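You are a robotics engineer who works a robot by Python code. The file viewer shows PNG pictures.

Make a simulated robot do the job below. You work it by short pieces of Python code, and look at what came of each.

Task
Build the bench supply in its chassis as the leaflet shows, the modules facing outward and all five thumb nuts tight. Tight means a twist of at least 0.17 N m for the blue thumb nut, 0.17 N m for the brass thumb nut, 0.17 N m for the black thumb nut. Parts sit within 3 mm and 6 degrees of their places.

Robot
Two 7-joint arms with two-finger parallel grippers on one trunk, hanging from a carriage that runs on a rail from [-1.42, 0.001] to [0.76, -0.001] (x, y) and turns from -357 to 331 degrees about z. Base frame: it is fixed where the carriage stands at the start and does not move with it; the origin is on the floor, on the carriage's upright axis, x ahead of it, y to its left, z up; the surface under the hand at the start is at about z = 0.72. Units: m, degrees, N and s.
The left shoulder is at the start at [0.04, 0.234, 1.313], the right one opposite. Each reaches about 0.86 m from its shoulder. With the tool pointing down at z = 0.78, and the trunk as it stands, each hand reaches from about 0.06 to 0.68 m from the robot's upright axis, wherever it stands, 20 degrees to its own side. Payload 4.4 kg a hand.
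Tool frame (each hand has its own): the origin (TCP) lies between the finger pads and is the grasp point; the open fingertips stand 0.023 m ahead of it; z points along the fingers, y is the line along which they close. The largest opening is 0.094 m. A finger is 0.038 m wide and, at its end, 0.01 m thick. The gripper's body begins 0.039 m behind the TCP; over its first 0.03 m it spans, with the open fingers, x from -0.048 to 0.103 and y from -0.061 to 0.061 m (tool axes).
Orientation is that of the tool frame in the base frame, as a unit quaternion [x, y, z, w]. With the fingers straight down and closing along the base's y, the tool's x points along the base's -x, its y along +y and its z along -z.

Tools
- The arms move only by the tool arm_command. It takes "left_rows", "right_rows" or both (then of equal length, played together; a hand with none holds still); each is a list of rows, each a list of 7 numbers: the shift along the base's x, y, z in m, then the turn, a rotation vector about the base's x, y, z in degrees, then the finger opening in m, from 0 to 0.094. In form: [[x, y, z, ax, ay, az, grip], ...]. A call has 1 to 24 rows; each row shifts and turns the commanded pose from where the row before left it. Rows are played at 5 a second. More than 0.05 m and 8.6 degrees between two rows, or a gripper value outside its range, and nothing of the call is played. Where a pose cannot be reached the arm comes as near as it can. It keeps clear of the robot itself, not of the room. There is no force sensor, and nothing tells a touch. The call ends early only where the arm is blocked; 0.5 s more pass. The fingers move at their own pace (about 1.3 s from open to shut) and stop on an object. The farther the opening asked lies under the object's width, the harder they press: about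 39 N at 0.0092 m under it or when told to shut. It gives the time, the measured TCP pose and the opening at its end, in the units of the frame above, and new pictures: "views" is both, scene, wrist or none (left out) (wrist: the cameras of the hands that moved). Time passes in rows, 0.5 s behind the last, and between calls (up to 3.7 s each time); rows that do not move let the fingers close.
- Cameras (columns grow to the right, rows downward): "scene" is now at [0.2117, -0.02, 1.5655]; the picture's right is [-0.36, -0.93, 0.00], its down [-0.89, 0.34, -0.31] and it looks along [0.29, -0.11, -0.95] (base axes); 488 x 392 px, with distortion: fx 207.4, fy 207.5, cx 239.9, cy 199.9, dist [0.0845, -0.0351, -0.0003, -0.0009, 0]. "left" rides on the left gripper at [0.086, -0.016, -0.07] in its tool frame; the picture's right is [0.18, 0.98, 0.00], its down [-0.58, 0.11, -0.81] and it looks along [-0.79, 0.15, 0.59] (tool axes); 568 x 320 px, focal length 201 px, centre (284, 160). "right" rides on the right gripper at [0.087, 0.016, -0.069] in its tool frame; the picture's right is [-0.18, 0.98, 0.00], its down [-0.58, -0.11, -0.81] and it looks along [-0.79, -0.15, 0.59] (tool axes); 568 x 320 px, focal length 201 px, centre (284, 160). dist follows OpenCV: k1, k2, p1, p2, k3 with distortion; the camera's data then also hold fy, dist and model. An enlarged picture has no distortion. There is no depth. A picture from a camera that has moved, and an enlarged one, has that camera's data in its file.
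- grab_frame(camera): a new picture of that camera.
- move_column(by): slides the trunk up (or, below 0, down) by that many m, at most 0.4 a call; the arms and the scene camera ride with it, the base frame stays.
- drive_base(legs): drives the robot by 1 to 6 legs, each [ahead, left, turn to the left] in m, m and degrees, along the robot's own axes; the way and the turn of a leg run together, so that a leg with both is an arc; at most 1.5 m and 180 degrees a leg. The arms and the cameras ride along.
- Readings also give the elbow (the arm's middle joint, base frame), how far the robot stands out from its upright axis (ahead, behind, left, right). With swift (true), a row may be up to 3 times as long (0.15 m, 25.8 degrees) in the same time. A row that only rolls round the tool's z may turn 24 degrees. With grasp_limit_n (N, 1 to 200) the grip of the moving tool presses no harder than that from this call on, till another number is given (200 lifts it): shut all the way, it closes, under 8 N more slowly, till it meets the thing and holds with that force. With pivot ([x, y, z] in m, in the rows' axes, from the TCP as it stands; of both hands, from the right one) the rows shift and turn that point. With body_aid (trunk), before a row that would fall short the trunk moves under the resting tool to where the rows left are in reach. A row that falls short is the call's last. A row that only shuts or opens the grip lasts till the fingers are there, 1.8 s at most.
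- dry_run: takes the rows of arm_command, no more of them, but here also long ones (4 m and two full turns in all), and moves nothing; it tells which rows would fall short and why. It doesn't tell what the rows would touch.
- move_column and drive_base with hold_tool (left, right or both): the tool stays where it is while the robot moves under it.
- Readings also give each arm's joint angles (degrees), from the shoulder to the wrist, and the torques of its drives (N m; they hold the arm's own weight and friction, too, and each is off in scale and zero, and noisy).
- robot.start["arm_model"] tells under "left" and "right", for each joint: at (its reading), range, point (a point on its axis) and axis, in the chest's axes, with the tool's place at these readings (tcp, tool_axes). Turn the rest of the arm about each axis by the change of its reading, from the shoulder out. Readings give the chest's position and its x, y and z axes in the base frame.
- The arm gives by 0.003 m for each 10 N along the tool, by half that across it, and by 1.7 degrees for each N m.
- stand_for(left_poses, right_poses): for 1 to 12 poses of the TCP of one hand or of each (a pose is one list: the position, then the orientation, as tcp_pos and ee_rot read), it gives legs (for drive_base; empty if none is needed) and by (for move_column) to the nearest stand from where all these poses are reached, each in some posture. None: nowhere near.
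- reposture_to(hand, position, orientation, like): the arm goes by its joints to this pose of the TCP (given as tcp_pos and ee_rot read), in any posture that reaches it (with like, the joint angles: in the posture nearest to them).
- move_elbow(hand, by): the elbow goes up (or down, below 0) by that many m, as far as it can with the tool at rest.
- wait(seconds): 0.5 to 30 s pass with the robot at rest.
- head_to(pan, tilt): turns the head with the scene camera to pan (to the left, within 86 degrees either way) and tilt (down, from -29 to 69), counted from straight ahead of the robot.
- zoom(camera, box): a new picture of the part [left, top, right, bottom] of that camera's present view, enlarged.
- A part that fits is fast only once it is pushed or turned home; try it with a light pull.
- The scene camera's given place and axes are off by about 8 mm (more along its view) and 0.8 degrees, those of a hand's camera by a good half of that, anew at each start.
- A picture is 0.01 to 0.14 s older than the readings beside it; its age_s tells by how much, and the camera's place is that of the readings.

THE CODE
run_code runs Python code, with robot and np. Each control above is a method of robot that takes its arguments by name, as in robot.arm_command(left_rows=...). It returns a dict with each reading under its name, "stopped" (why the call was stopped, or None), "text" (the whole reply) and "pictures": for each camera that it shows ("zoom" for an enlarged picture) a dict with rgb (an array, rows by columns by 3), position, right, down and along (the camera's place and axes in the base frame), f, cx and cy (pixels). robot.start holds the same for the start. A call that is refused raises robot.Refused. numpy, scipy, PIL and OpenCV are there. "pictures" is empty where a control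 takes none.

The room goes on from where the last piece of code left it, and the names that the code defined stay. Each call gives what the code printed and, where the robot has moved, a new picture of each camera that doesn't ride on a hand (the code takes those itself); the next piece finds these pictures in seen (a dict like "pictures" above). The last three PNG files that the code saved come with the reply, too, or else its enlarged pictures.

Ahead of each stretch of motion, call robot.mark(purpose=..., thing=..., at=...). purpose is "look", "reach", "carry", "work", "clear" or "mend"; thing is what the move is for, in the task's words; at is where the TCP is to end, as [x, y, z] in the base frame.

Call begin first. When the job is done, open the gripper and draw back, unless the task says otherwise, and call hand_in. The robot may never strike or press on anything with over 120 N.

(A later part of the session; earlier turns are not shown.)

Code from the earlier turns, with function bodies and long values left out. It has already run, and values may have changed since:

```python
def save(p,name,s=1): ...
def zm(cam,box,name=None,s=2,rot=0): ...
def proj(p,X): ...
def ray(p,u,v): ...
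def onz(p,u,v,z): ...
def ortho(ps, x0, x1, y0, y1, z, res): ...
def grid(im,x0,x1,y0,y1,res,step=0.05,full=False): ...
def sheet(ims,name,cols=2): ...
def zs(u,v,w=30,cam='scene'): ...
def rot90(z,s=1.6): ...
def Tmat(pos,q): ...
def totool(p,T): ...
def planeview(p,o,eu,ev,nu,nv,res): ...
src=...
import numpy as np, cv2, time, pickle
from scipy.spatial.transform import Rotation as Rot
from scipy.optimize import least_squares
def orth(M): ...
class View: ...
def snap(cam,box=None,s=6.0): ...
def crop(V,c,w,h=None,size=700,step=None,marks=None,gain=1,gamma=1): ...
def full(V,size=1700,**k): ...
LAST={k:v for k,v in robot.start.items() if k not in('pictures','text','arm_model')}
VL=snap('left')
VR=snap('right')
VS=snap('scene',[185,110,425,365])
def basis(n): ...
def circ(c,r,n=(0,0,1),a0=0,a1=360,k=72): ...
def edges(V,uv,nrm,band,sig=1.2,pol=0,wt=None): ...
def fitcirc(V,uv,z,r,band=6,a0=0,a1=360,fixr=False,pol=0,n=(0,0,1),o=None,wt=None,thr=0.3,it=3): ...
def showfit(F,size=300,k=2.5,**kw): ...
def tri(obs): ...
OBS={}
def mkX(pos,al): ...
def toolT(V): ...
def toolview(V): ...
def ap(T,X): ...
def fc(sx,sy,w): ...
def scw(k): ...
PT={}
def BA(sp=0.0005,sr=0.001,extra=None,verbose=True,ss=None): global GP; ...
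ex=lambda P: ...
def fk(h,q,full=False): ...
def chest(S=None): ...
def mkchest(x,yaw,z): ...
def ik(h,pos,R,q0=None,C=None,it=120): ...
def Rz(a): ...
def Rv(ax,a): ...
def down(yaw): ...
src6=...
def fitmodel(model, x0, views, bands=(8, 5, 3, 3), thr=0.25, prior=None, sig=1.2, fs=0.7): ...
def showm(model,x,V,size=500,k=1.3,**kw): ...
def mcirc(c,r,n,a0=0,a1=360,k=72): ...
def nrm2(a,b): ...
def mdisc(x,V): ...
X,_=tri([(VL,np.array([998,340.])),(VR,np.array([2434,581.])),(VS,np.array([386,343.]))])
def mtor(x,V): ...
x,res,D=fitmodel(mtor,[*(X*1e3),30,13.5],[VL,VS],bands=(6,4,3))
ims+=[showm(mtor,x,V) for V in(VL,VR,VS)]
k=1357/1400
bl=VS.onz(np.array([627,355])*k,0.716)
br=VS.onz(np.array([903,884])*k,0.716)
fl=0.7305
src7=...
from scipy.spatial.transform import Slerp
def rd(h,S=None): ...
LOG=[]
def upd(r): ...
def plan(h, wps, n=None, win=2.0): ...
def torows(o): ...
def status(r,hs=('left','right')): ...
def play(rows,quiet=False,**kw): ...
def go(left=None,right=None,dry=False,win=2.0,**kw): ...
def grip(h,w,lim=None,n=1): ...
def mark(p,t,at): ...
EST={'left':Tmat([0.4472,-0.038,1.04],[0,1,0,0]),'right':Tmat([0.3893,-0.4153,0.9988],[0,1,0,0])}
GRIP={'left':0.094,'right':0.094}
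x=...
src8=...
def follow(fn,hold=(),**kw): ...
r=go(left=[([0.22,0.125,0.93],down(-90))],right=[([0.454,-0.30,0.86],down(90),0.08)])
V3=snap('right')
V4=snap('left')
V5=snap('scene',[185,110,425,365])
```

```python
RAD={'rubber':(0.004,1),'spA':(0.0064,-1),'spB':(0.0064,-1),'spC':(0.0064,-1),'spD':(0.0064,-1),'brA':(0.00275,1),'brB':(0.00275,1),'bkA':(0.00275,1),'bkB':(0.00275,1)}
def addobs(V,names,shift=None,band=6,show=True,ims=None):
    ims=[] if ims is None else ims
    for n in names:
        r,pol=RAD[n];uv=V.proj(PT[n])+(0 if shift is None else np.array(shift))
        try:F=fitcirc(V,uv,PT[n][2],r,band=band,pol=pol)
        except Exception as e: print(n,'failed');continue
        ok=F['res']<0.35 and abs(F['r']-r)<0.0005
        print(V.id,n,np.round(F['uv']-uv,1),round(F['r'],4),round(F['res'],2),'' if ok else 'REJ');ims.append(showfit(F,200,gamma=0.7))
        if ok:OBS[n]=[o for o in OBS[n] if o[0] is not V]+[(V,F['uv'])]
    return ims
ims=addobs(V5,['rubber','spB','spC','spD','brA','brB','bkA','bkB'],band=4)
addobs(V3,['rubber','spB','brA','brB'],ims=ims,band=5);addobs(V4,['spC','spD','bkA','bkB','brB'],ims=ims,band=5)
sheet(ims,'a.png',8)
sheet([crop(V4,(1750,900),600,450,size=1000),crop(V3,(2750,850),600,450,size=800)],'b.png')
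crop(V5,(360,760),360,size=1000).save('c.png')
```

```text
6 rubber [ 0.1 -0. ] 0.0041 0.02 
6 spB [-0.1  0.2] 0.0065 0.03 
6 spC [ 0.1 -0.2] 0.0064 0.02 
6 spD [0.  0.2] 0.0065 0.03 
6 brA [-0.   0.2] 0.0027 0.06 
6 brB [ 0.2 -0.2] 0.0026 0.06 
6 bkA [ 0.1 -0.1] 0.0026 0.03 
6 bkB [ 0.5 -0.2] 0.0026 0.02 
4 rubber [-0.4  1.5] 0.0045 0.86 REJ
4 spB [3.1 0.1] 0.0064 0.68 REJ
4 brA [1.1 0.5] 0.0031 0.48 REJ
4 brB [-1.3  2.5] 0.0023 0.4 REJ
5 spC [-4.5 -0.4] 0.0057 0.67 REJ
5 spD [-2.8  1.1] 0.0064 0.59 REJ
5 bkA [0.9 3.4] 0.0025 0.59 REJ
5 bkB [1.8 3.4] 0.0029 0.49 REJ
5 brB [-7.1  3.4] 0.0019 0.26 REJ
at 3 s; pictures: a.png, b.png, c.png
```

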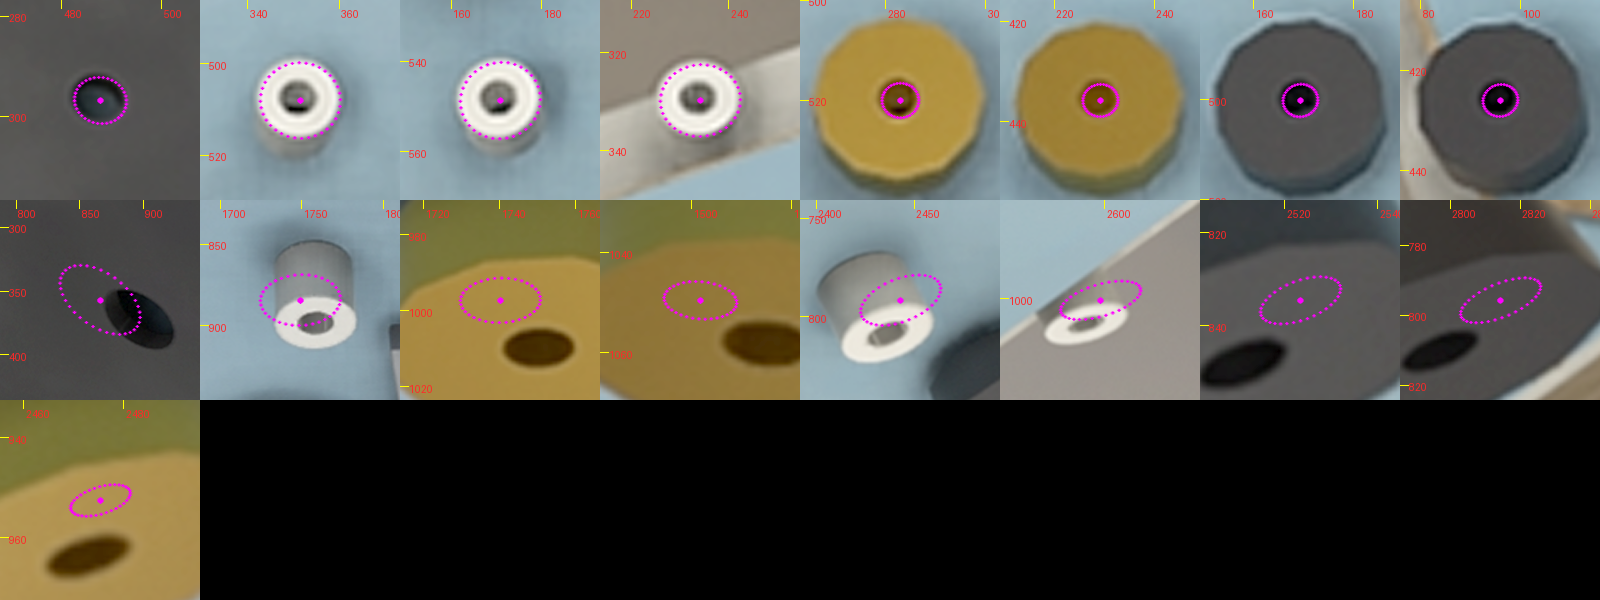

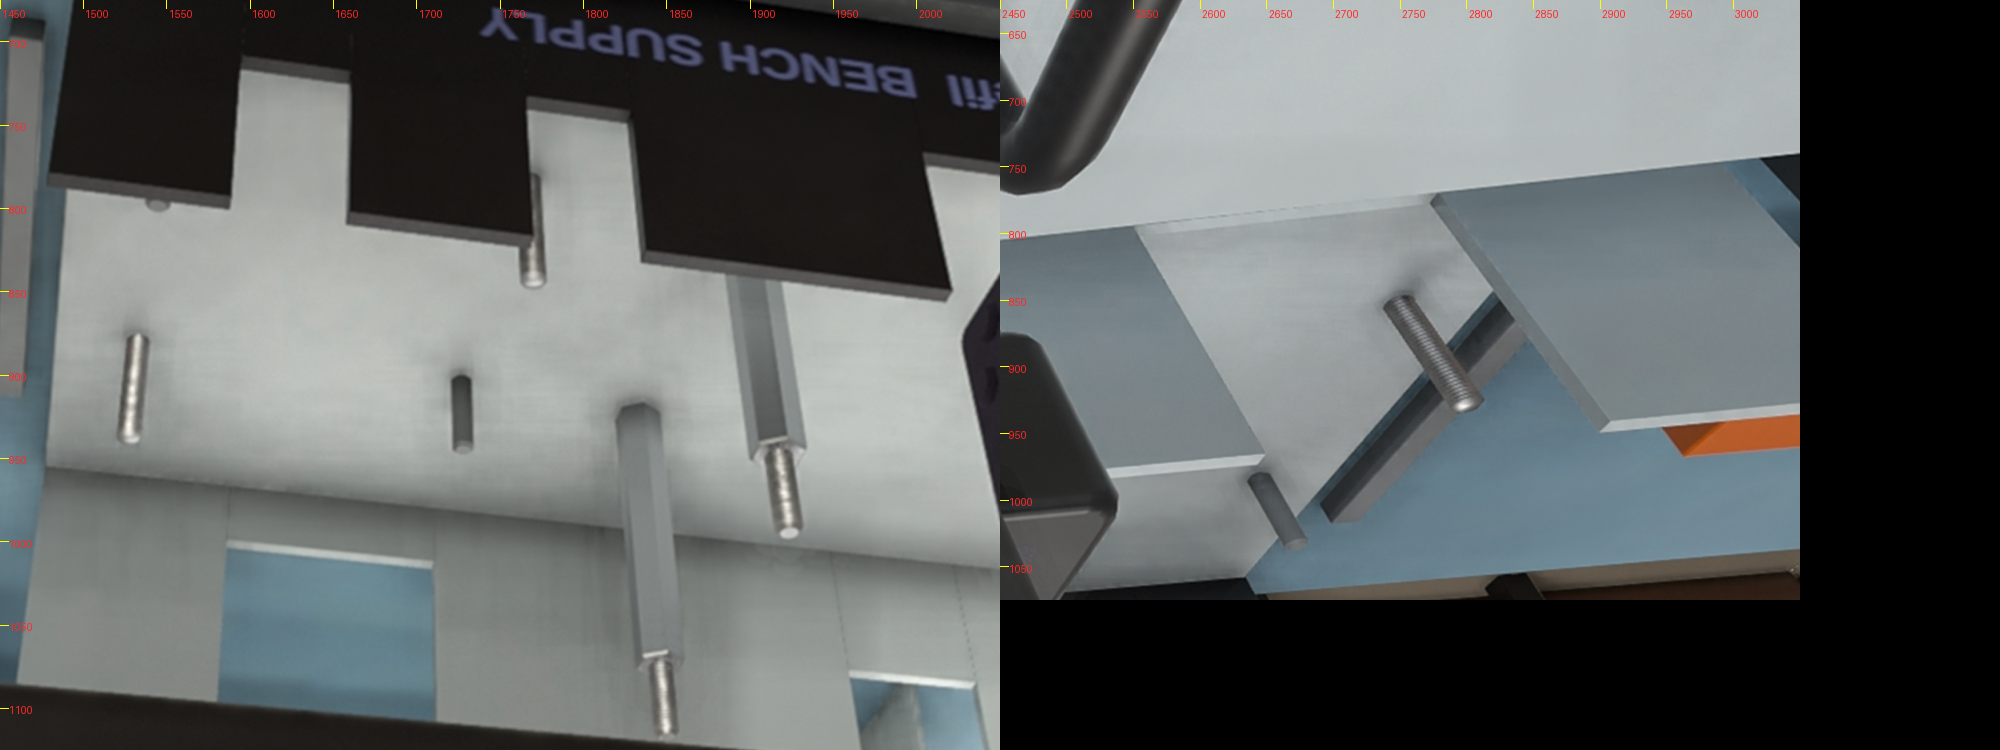

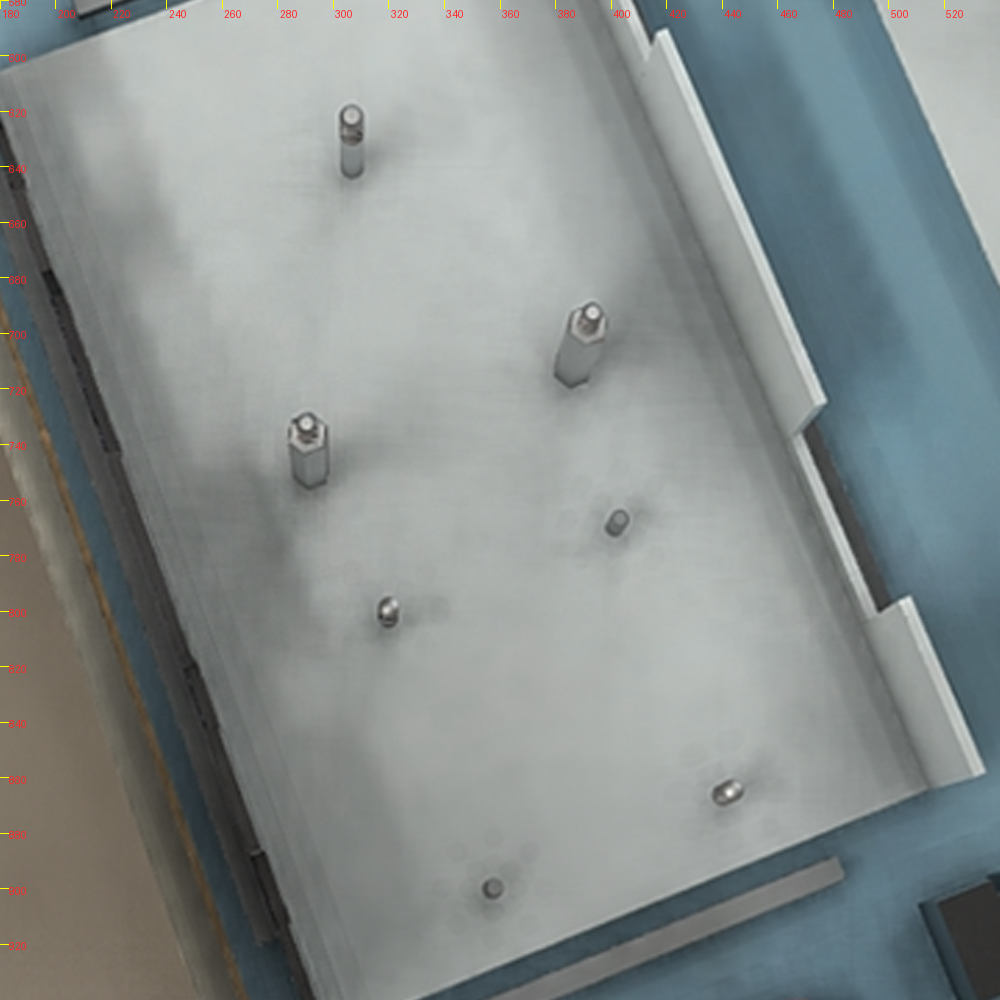

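```python
src=src.replace("a=cv2.warpAffine(V.im,np.array([[k,0,-x0*k],[0,k,-y0*k]])","a=cv2.warpAffine(V.im,np.array([[k,0,(0.5-x0)*k-0.5],[0,k,(0.5-y0)*k-0.5]])")
exec(src[src.index('def crop'):])
def pick(V,n,uv): OBS[n]=[o for o in OBS.get(n,[]) if o[0] is not V]+[(V,np.array(uv,float))]
def fpick(V,n,uv,band=5):
    r,pol=RAD[n];F=fitcirc(V,uv,PT[n][2] if n in PT else 0.75,r,band=band,pol=pol);pick(V,n,F['uv']);print(V.id,n,F['uv'],round(F['r'],4),round(F['res'],2));return showfit(F,200,gamma=0.7)
ims=[fpick(V3,'rubber',(897,371)),fpick(V3,'spB',(1758,898)),fpick(V3,'brA',(1750,1010)),fpick(V3,'brB',(1515,1058)),fpick(V3,'spA',(1516,34),8),
fpick(V4,'spC',(2435,810)),fpick(V4,'spD',(2591,1011)),fpick(V4,'bkA',(2511,848)),fpick(V4,'bkB',(2797,810)),fpick(V4,'brB',(2473,963))]
for n,uv in dict(stud=(307,622.3),post2=(393.6,693.2),post1=(290.8,733.1),s2=(403.3,767.7),s1=(320.2,799),s4=(444,865.3),s3=(358,900.2)).items():pick(V5,n,uv)
for n,uv in dict(s4=(1528.8,938.3),s2=(1728.3,943.7),s1=(1770.3,845.9),post1=(1923.9,995.3),post2=(1850.7,1117.1),s3=(1544.7,799.1)).items():pick(V4,n,uv)
for n,uv in dict(s4=(2800,929.3),s3=(2672.5,1033.5)).items():pick(V3,n,uv)
sheet(ims,'a.png',5)
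BA(extra=ex,verbose=2,sp=0.0007,sr=0.002)
```

```text
4 rubber [897.1492 372.6652] 0.004 0.07
4 spB [1758.7372  898.495 ] 0.0066 0.23
4 brA [1750.7231 1010.2188] 0.0028 0.05
4 brB [1515.4615 1058.601 ] 0.0027 0.09
4 spA [1516.3394   34.9697] 0.0066 0.08
5 spC [2436.4808  809.128 ] 0.0067 0.32
5 spD [2591.8144 1011.865 ] 0.0068 0.32
5 bkA [2511.2495  848.6889] 0.0027 0.03
5 bkB [2797.3783  810.6515] 0.0027 0.03
5 brB [2473.2295  964.1187] 0.0026 0.07
cost 65.3 dof 98 px 0.2 tool 0.74
scene [-1.5  -2.79 -9.21  2.89  3.23 -0.22] [2.3  2.57 1.83 3.16 2.9  2.04]
left [ 2.19  4.49 -0.54  9.15  6.53  2.07] [0.18 0.53 0.87 1.78 1.3  0.64]
right [ -2.8    5.63 -10.19  -4.81   6.01  -1.99] [0.19 0.53 0.92 1.58 1.36 0.68]
G [ 0.0186  0.0013  0.0235  0.027  -0.0485  0.0217  0.0395]
0 left [ 0.41 -0.49 -0.8   0.79  0.56  0.45] 0.2
1 right [-0.31  0.68  1.06  2.42  0.05  1.02] 1.3
2 scene [ 0.02  0.04  0.13 -0.02 -0.09 -0.44] 0.4
4 right [-0.15 -0.46  0.34  0.18 -0.24  1.7 ] 0.4
5 left [-0.    0.26 -0.66  1.6   0.2  -0.83] 0.4
6 scene [ 0.02 -0.02 -0.06 -0.18  0.01  0.4 ] 0.3
steel [ 0.6016 -0.3821  0.7312] [0.9 0.7 1.2] 3
rubber [ 0.5896 -0.3108  0.7439] [0.8 0.6 1.1] 5
spD [ 0.6396 -0.1184  0.7323] [0.9 0.6 1.1] 4
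brB [ 0.5516 -0.0833  0.7453] [0.7 0.6 1. ] 5
brA [ 0.4755 -0.0974  0.7453] [0.6 0.5 1. ] 4
bkA [ 0.5197 -0.0252  0.7453] [0.6 0.6 1. ] 5
bkB [0.5948 0.007  0.7454] [0.8 0.6 1. ] 4
spC [ 0.4846 -0.0141  0.7442] [0.6 0.6 1. ] 4
spB [ 0.4664 -0.1476  0.7442] [0.6 0.5 1. ] 4
spA [ 0.4745 -0.338   0.7442] [0.6 0.6 1. ] 3
post2 [ 0.3194 -0.1157  0.8143] [0.6 0.7 1. ] 2
post1 [ 0.3194 -0.0456  0.8143] [0.6 0.7 1. ] 2
s2 [ 0.279  -0.1103  0.7536] [0.6 0.7 1.1] 2
s1 [ 0.2791 -0.0503  0.7615] [0.6 0.7 1.1] 2
s4 [ 0.2111 -0.1103  0.7609] [0.7 0.6 1. ] 3
s3 [ 0.2109 -0.0503  0.7541] [0.6 0.6 1. ] 3
at 3 s; pictures: a.png
```

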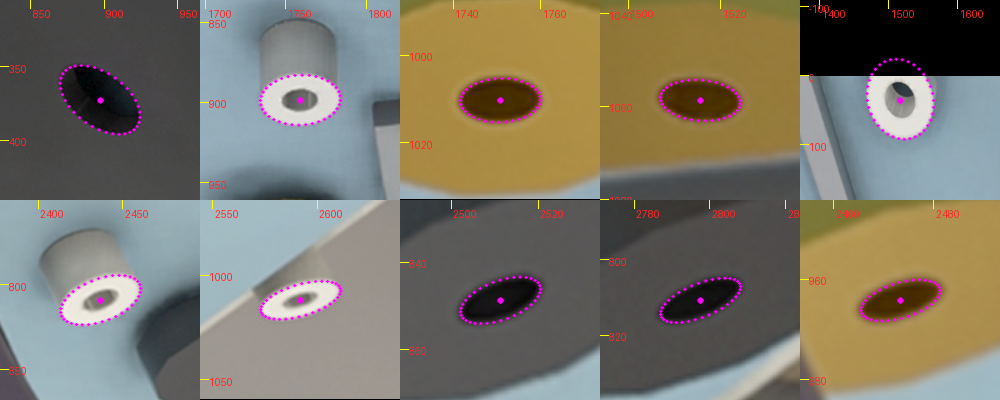

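```python
k=1357/1400
F1=fitcirc(V5,np.array([622,680])*k,0.795,0.0035,band=4,pol=1);F2=fitcirc(V3,(2850,560),0.795,0.0035,band=8,pol=1)
X,e=tri([(V5,F1['uv']),(V3,F2['uv'])]);print('lid hole',X,e);zl=X[2]
for V,l in((VS,[(583,651),(680,614)]),(V5,[(622,680),(720,642)])):
    for p in l:F=fitcirc(V,np.array(p)*k,zl,0.0035,band=4,pol=1);print(F['c'],F['r'])
# handle bar: centre line in both views
a=V5.onz(np.array([640,565])*k,0.83);print(a)
for z in(0.81,0.82,0.83,0.84):print(z,V5.onz(np.array([640,565])*k,z),V3.onz(np.array([1310,245])*1.9965,z))
print('lid corners',[V5.onz(np.array(p)*k,zl) for p in[(480,526),(645,902),(877,806)]])
sheet([crop(VS,(560,520),330,size=700),crop(V5,(560,520),330,size=700)],'a.png')
```

```text
lid hole [ 0.2935 -0.2562  0.792 ] [array([0.1, 0.1]), array([-0.8,  0.4])]
[ 0.3193 -0.2408  0.792 ] 0.0033573987040158996
[ 0.3192 -0.311   0.792 ] 0.003381751071314812
[ 0.2936 -0.2561  0.792 ] 0.0033789502654236604
[ 0.293  -0.3263  0.792 ] 0.0034064653683222217
[ 0.352  -0.2871  0.83  ]
0.81 [ 0.3558 -0.2943  0.81  ] [ 0.3457 -0.2889  0.81  ]
0.82 [ 0.3539 -0.2907  0.82  ] [ 0.3531 -0.2967  0.82  ]
0.83 [ 0.352  -0.2871  0.83  ] [ 0.3604 -0.3045  0.83  ]
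0.84 [ 0.3501 -0.2834  0.84  ] [ 0.3677 -0.3123  0.84  ]
lid corners [array([ 0.4222, -0.2128,  0.792 ]), array([ 0.165 , -0.2104,  0.792 ]), array([ 0.1646, -0.37  ,  0.792 ])]
at 3 s; pictures: a.png
```

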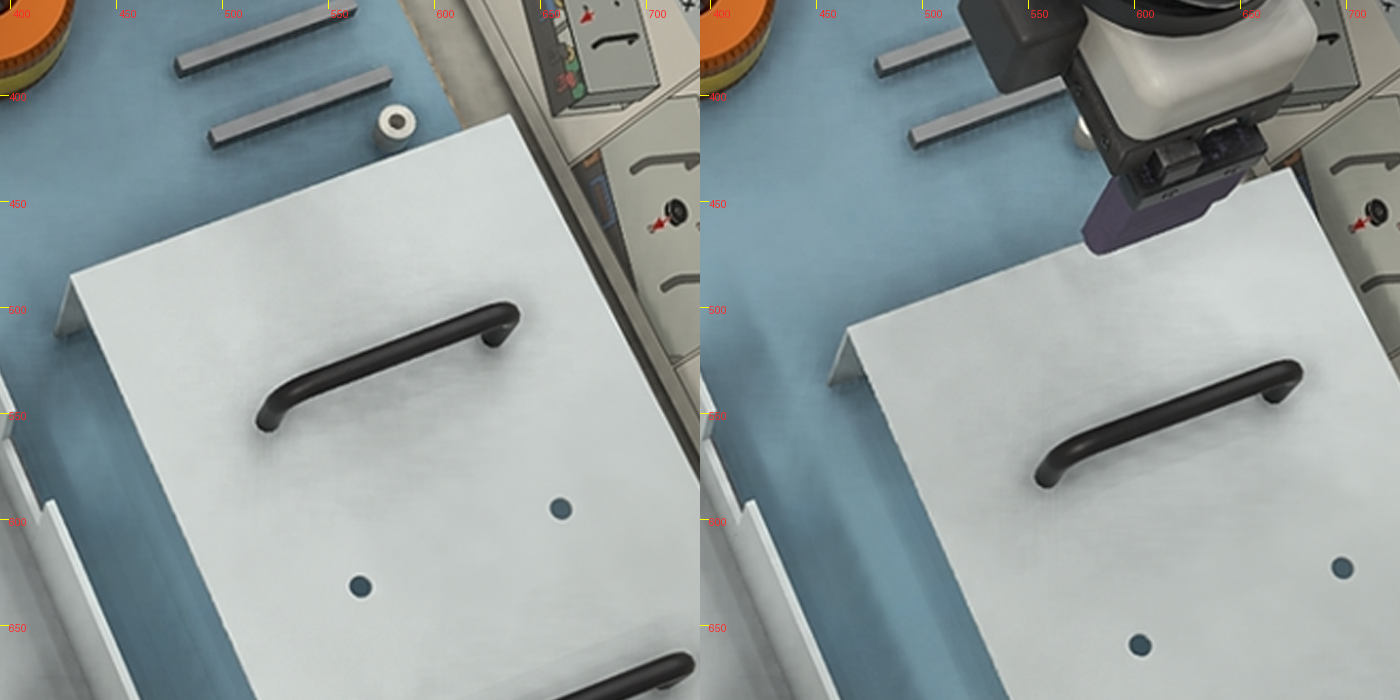

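```python
mark('reach','black rubber washer',[0.59,-0.30,0.86])
r=follow(robot.drive_base,legs=[[0.136,0,0]])
V6=snap('right');V7=snap('left',[130,40,460,215])
for V in(V6,V7):print(toolT(V)[:3,3],EST[V.cam][:3,3])
full(V6).save('a.png');full(V7).save('b.png')
```

```text
t=4.8 stopped: None
  left [0.3548 0.1241 0.9301] d(mm) [-0.8  0.  -0.3] d(deg) [-0.2  0.1  0.1] w 0.094 q [  54.   38. -106.  139.   43.  -88.   16.] tq [10.01, 1.76, 3.2, 6.03, 0.04, -0.29, -0.3] elb [0.42 0.44 1.12]
  right [ 0.5882 -0.2996  0.8606] d(mm) [-0.4  1.8  0.1] d(deg) [0.  0.2 0.1] w 0.0812 q [ 26.  44. -46.  97.  48. -86. -53.] tq [13.18, 8.54, 6.03, 5.22, -0.08, -0.33, 0.1] elb [ 0.32 -0.48  1.07]
  base [0.1321, 0.0011, -0.2] [0.134, -0.0002, 1.3125]
[ 0.5895 -0.3005  0.861 ] [ 0.5886 -0.3014  0.8605]
[0.354  0.1241 0.9301] [0.3556 0.1241 0.9304]
at 5 s; pictures: scene, a.png, b.png
```

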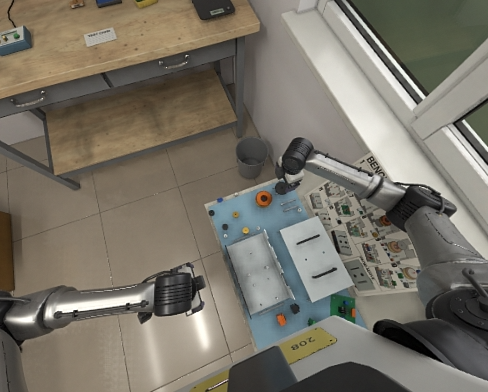

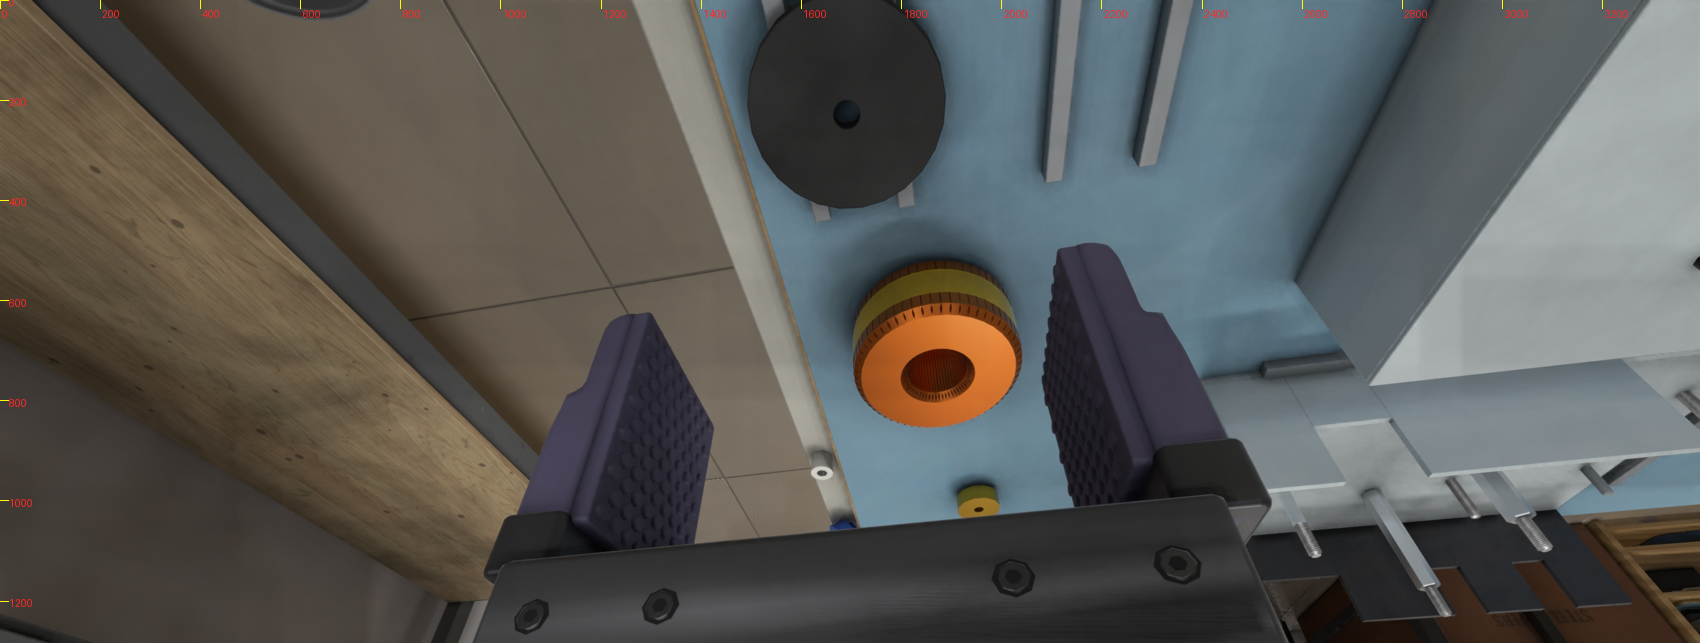

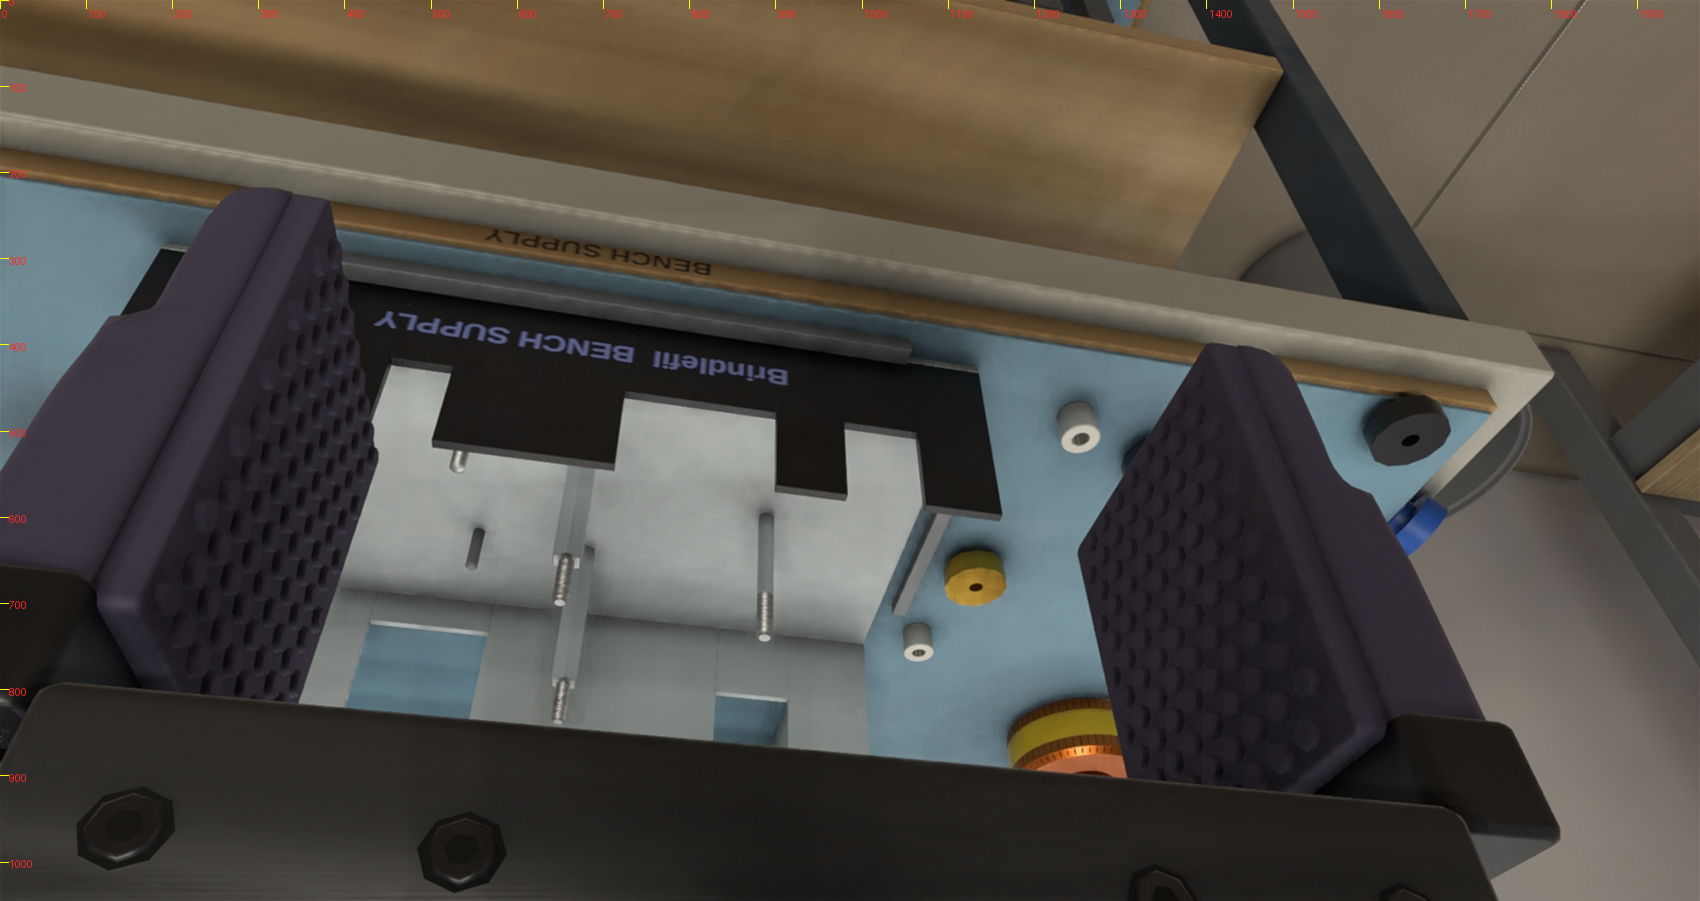

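```python
k7=V7.im.shape[1]/1700;k6=V6.im.shape[1]/1700
ims=[fpick(V6,'rubber',np.array((847,114))*k6),fpick(V6,'spD',np.array((822,473))*k6),fpick(V6,'brB',np.array((979,509.5))*k6),
fpick(V7,'spC',np.array((1080,438))*k7),fpick(V7,'spB',np.array((918.5,652))*k7),fpick(V7,'brA',np.array((976,587))*k7),fpick(V7,'bkB',np.array((1410,440))*k7)]
sheet(ims,'a.png',7)
ims=[crop(V7,np.round(np.array(p)*k7),50,size=300) for p in[(764.5,636),(559.5,601),(557.5,719),(457,467),(471,566)]]
ims+=[crop(V6,np.round(np.array(p)*k6),60,size=300) for p in[(1315,552),(1446,613),(1545,546),(1475,514),(1607,489)]]
sheet(ims,'b.png',5)
```

```text
7 rubber [1690.2084  228.253 ] 0.0041 0.21
7 spD [1640.6003  944.25  ] 0.0065 0.19
7 brB [1953.8174 1017.0592] 0.0027 0.02
8 spC [1253.6578  509.5052] 0.0065 0.19
8 spB [1065.7916  757.3477] 0.0065 0.27
8 brA [1132.2341  681.4582] 0.0026 0.04
8 bkB [1636.3147  511.1264] 0.0027 0.04
at 5 s; pictures: a.png, b.png
```

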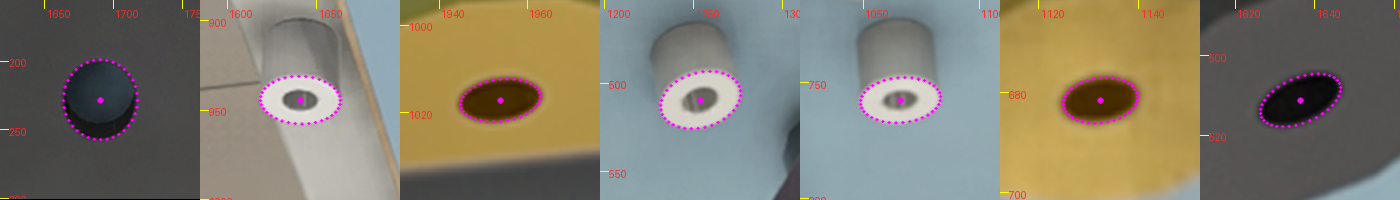

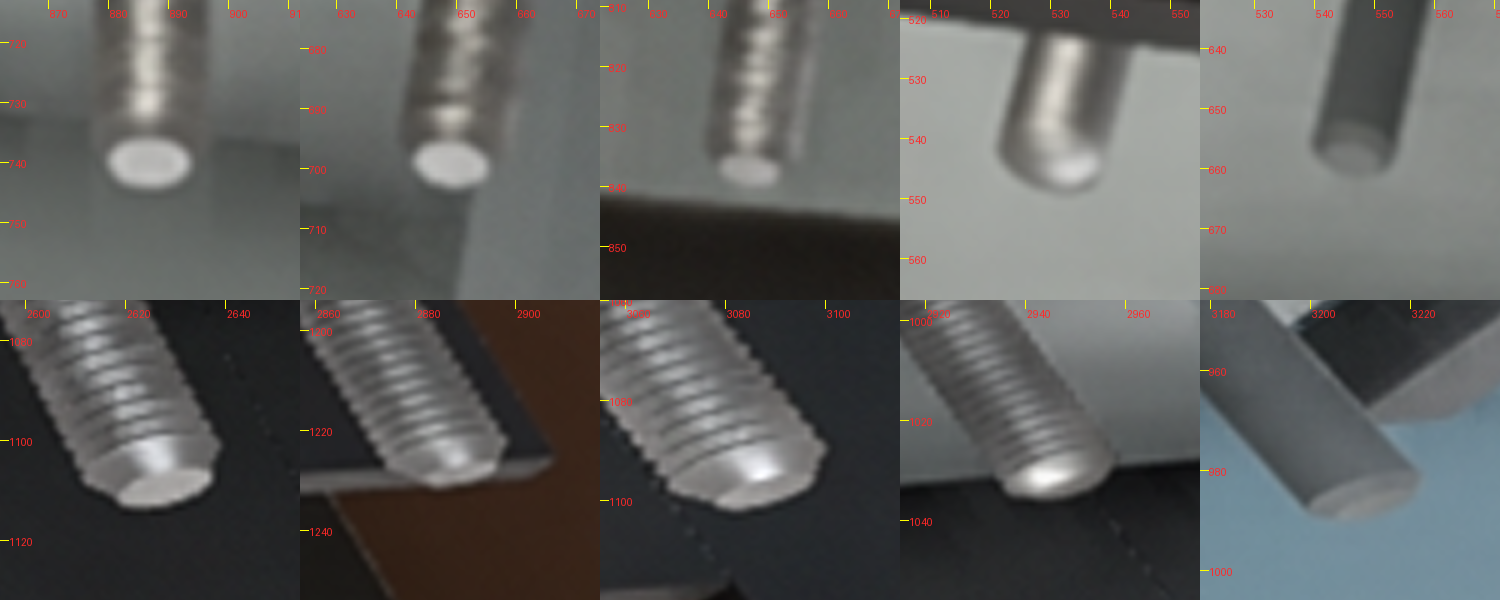

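```python
for n,uv in dict(stud=(886.8,740.0),post1=(649.2,699.3),post2=(647,837.4),s1=(531,545),s2=(546.3,658.3)).items():pick(V7,n,uv)
for n,uv in dict(stud=(2628,1109),post1=(2889,1228.5),post2=(3087,1098),s1=(2945,1032.5),s3=(3211,985.5)).items():pick(V6,n,uv)
BA(extra=ex,verbose=2,sp=0.0007,sr=0.002)
def vline(V,X,z0,z1,dz=0.001): return V.proj([[X[0],X[1],z] for z in np.arange(z0,z1+1e-6,dz)])
c=PT['rubber'];st_=PT['stud']
sheet([crop(V6,V6.proj(c),100,size=500,gamma=0.6,marks=[V6.proj(circ(c-[0,0,0.003],0.004)),V6.proj(circ(c-[0,0,0.004],0.004,k=24))]),
crop(V7,V7.proj([*st_[:2],0.738]),60,size=500,marks=[V7.proj(circ([*st_[:2],0.735],0.0025,k=24))]),
crop(V7,V7.proj(PT['spC']-[0,0,0.006]),90,size=500,marks=[V7.proj(circ([*PT['spC'][:2],0.732],0.0065,k=36))])],'a.png',3)
print(toolT(V6),EST['right'])
```

```text
cost 81.8 dof 131 px 0.25 tool 0.74
scene [-2.32 -1.14 -8.99  4.72  4.13 -0.09] [2.08 2.2  1.75 2.79 2.67 1.91]
left [ 2.15  4.63 -0.48 10.37  6.76  2.18] [0.16 0.52 0.81 1.46 1.16 0.6 ]
right [ -2.78   5.76 -10.13  -3.85   5.93  -2.17] [0.17 0.52 0.86 1.39 1.21 0.65]
G [ 0.0186  0.0013  0.0235  0.0269 -0.0485  0.0217  0.0395]
0 left [ 0.57 -0.53 -0.91  0.69 -0.02  0.53] 0.2
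1 right [-0.31  0.57  1.16  2.08 -0.26  0.72] 1.3
2 scene [ 0.05 -0.    0.08 -0.02 -0.1  -0.41] 0.5
4 right [-0.06 -0.69  0.36  0.36  0.3   1.25] 0.4
5 left [-0.02  0.25 -0.76  1.1   0.22 -0.93] 1.2
6 scene [-0.03  0.04 -0.02 -0.24 -0.05  0.35] 0.4
7 right [-0.34  0.24 -0.04 -0.46 -0.37  1.02] 0.9
8 left [0.13 0.14 0.14 1.46 0.44 0.41] 0.6
steel [ 0.6019 -0.3824  0.7307] [0.6 0.7 1. ] 3
rubber [ 0.5898 -0.311   0.7435] [0.5 0.5 0.9] 6
spD [ 0.6399 -0.1185  0.7318] [0.6 0.5 0.9] 5
brB [ 0.5517 -0.0834  0.745 ] [0.5 0.4 0.8] 6
brA [ 0.4756 -0.0975  0.745 ] [0.4 0.4 0.8] 5
bkA [ 0.5198 -0.0252  0.745 ] [0.5 0.4 0.8] 5
bkB [0.595  0.0069 0.745 ] [0.5 0.5 0.8] 5
spC [ 0.4846 -0.0142  0.744 ] [0.4 0.4 0.8] 5
spB [ 0.4665 -0.1476  0.7439] [0.4 0.4 0.8] 5
spA [ 0.4746 -0.3382  0.7439] [0.5 0.5 0.8] 3
stud [ 0.3873 -0.0824  0.7921] [0.4 0.4 0.8] 3
post2 [ 0.3192 -0.1154  0.8142] [0.5 0.4 0.8] 4
post1 [ 0.3191 -0.0452  0.8144] [0.4 0.4 0.8] 4
s2 [ 0.279  -0.1102  0.7537] [0.5 0.6 0.9] 3
s1 [ 0.2794 -0.0501  0.7611] [0.5 0.4 0.8] 4
s4 [ 0.211  -0.1102  0.7607] [0.6 0.5 0.9] 3
s3 [ 0.2108 -0.0503  0.7539] [0.6 0.5 0.9] 4
[[ 0.0015 -1.     -0.0026  0.5891]
 [-1.     -0.0015 -0.0013 -0.3003]
 [ 0.0013  0.0026 -1.      0.8609]
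 [ 0.      0.      0.      1.    ]] [[-0.0023 -1.      0.0002  0.5886]
 [-1.      0.0023  0.     -0.3014]
 [-0.     -0.0002 -1.      0.8605]
 [ 0.      0.      0.      1.    ]]
at 5 s; pictures: a.png
```

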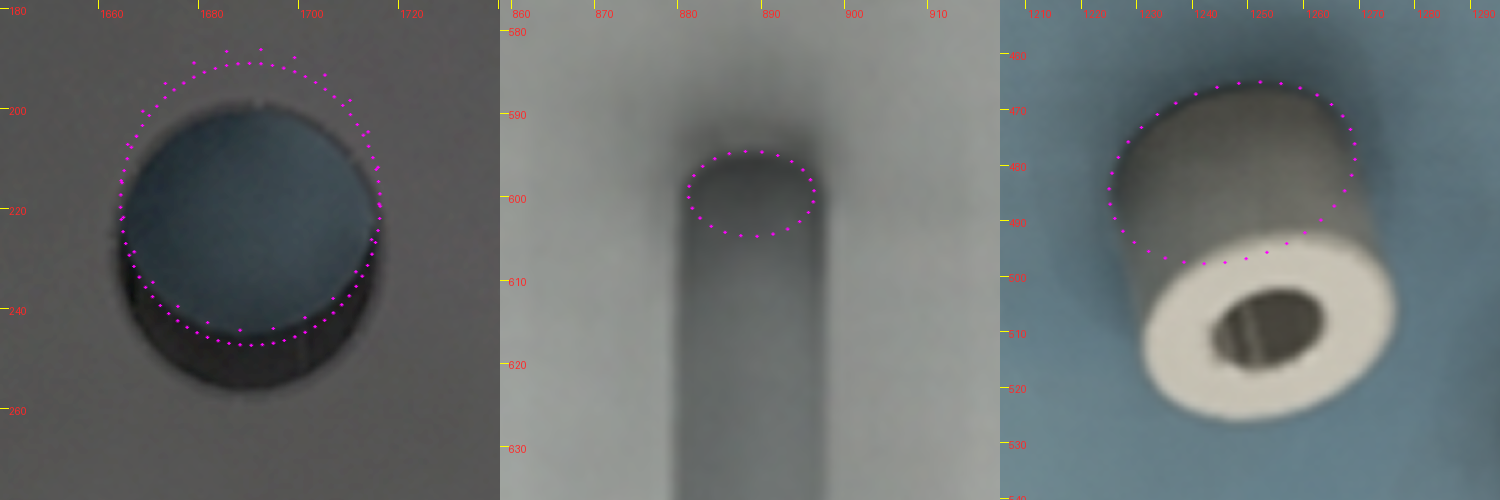

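```python
src9=r'''
def localize(V,obs,sp=0.0007,sr=0.002):
    X=np.array([PT[n] if isinstance(n,str) else n for n,_ in obs]);uv=np.array([u for _,u in obs])
    def f(d):
        V.dp=d*1e-3;return np.concatenate([(V.proj(X)-uv).ravel()/0.7,V.dp/np.array([sp]*3+[sr]*3)])
    so=least_squares(f,np.zeros(6));r=f(so.x);print('loc',V.id,np.round(so.x,2),'res',np.round(r[:-6]*0.7,1));return toolT(V)
def cmp(V):
    T=toolT(V);E=EST[V.cam];print('view',V.id,V.cam,T[:3,3],'-EST mm',np.round((T[:3,3]-E[:3,3])*1e3,1),'deg',np.round(np.degrees(Rot.from_matrix(T[:3,:3]@E[:3,:3].T).as_rotvec()),2))
'''
exec(src9)
EST['right']=toolT(V6);EST['left']=toolT(V7)
c=PT['rubber']
mark('reach','black rubber washer',[c[0],c[1],0.7625])
r=go(right=[([c[0],c[1],0.80],down(90),0.072,0.6),([c[0],c[1],0.7625],None,None,0.35)])
V8=snap('right',[150,40,420,200]);cmp(V8)
U=toolview(V8);full(V8,marks=[V8.proj(circ(c,0.03)),V8.proj(circ(c,0.004,k=24))]).save('a.png')
F=fitcirc(V8,V8.proj(c),c[2],0.004,band=12,pol=1);print(F['c'],F['r'],F['res'],ap(np.linalg.inv(toolT(V8)),F['c']))
```

```text
t=6.7 stopped: None
  right [ 0.589  -0.3113  0.7612] d(mm) [-0.8 -0.3 -1.3] d(deg) [0.1 0.1 0.2] w 0.0723 q [ 23.  38. -49.  81.  44. -74. -59.] tq [13.92, 7.82, 4.83, 5.98, -0.2, -0.32, 0.08] elb [ 0.31 -0.45  1.04]
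view 9 right [ 0.5907 -0.3124  0.7616] -EST mm [ 0.9 -1.4 -0.9] deg [-0.04 -0.01  0.  ]
[ 0.5912 -0.3119  0.7435] 0.004086061580047422 0.35584507797125586 [-0.0005 -0.0005  0.0181]
at 7 s; pictures: scene, a.png
```

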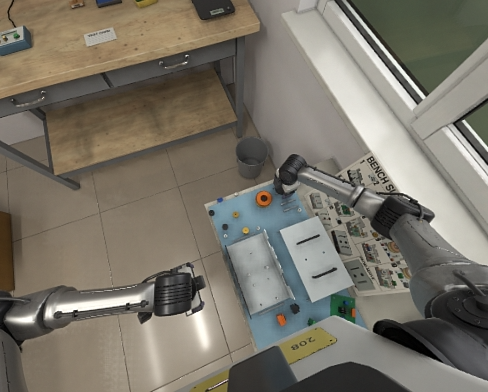

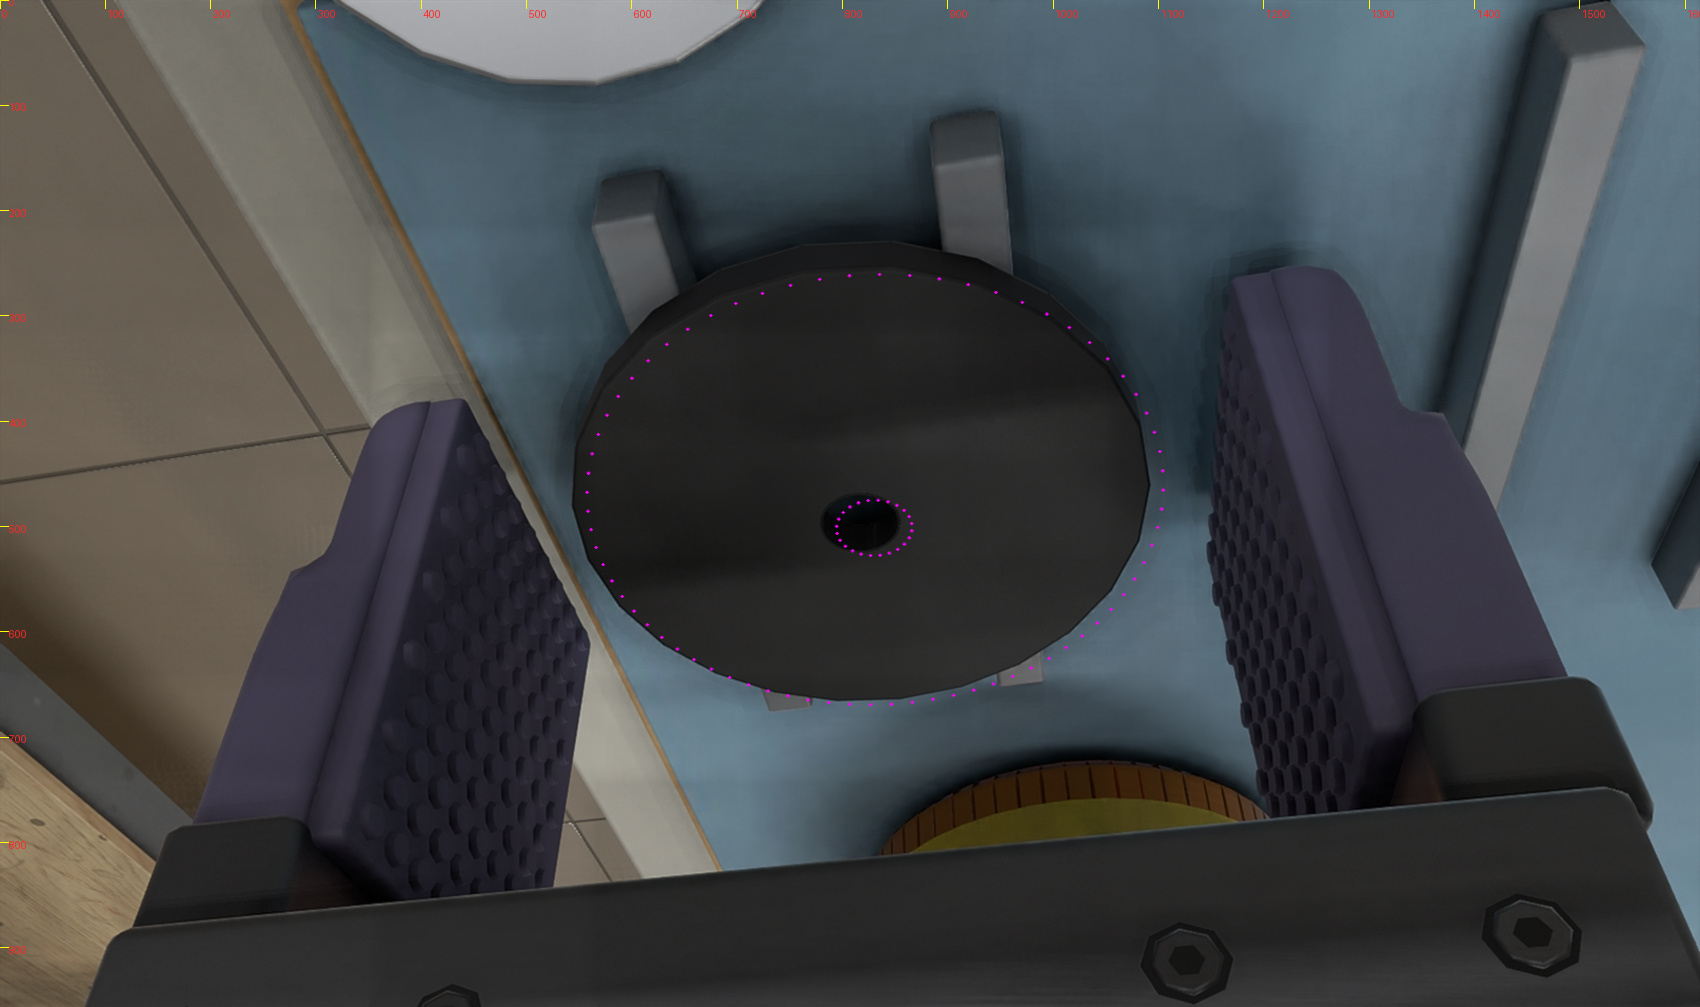

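```python
mark('reach','black rubber washer',EST['right'][:3,3])
r=grip('right',0.0,lim=15)
s=PT['stud']
mark('carry','black rubber washer',[s[0],s[1],0.758])
r=go(right=[(EST['right'][:3,3]+[0,0,0.04],None,None,0.5),([0.55,-0.25,0.85],None),([0.43,-0.11,0.85],None),([s[0],s[1],0.835],None,None,0.5),([s[0],s[1],0.825],None,None,0.3)])
V9=snap('right',[150,20,520,200]);cmp(V9);V10=snap('left',[180,60,400,190]);cmp(V10)
full(V9).save('a.png');full(V10,1300).save('b.png')
```

```text
t=7.9 stopped: None
  right [ 0.589  -0.3113  0.7612] d(mm) [-0.8 -0.3 -1.3] d(deg) [ 0.1  0.1 -0. ] w 0.0592 q [ 23.  38. -49.  81.  44. -74. -59.] tq [13.41, 8.05, 4.92, 5.6, -0.11, -0.25, 0.01] elb [ 0.31 -0.45  1.04]
t=11.0 stopped: None
  right [ 0.3869 -0.0808  0.8239] d(mm) [-0.4  1.6 -1.1] d(deg) [-0.1  0.1  0.2] w 0.0592 q [ 11.  27. -64. 118.  22. -97. -22.] tq [6.31, 1.55, 2.4, 7.99, -0.03, -0.21, 0.02] elb [ 0.25 -0.38  0.97]
view 10 right [ 0.3871 -0.0827  0.8238] -EST mm [-0.1 -0.3 -1.2] deg [-0.08 -0.06 -0.03]
view 11 left [0.3541 0.1242 0.9301] -EST mm [-0.1 -0.2 -0.1] deg [-0.1  -0.01 -0.03]
at 11 s; pictures: scene, a.png, b.png
```

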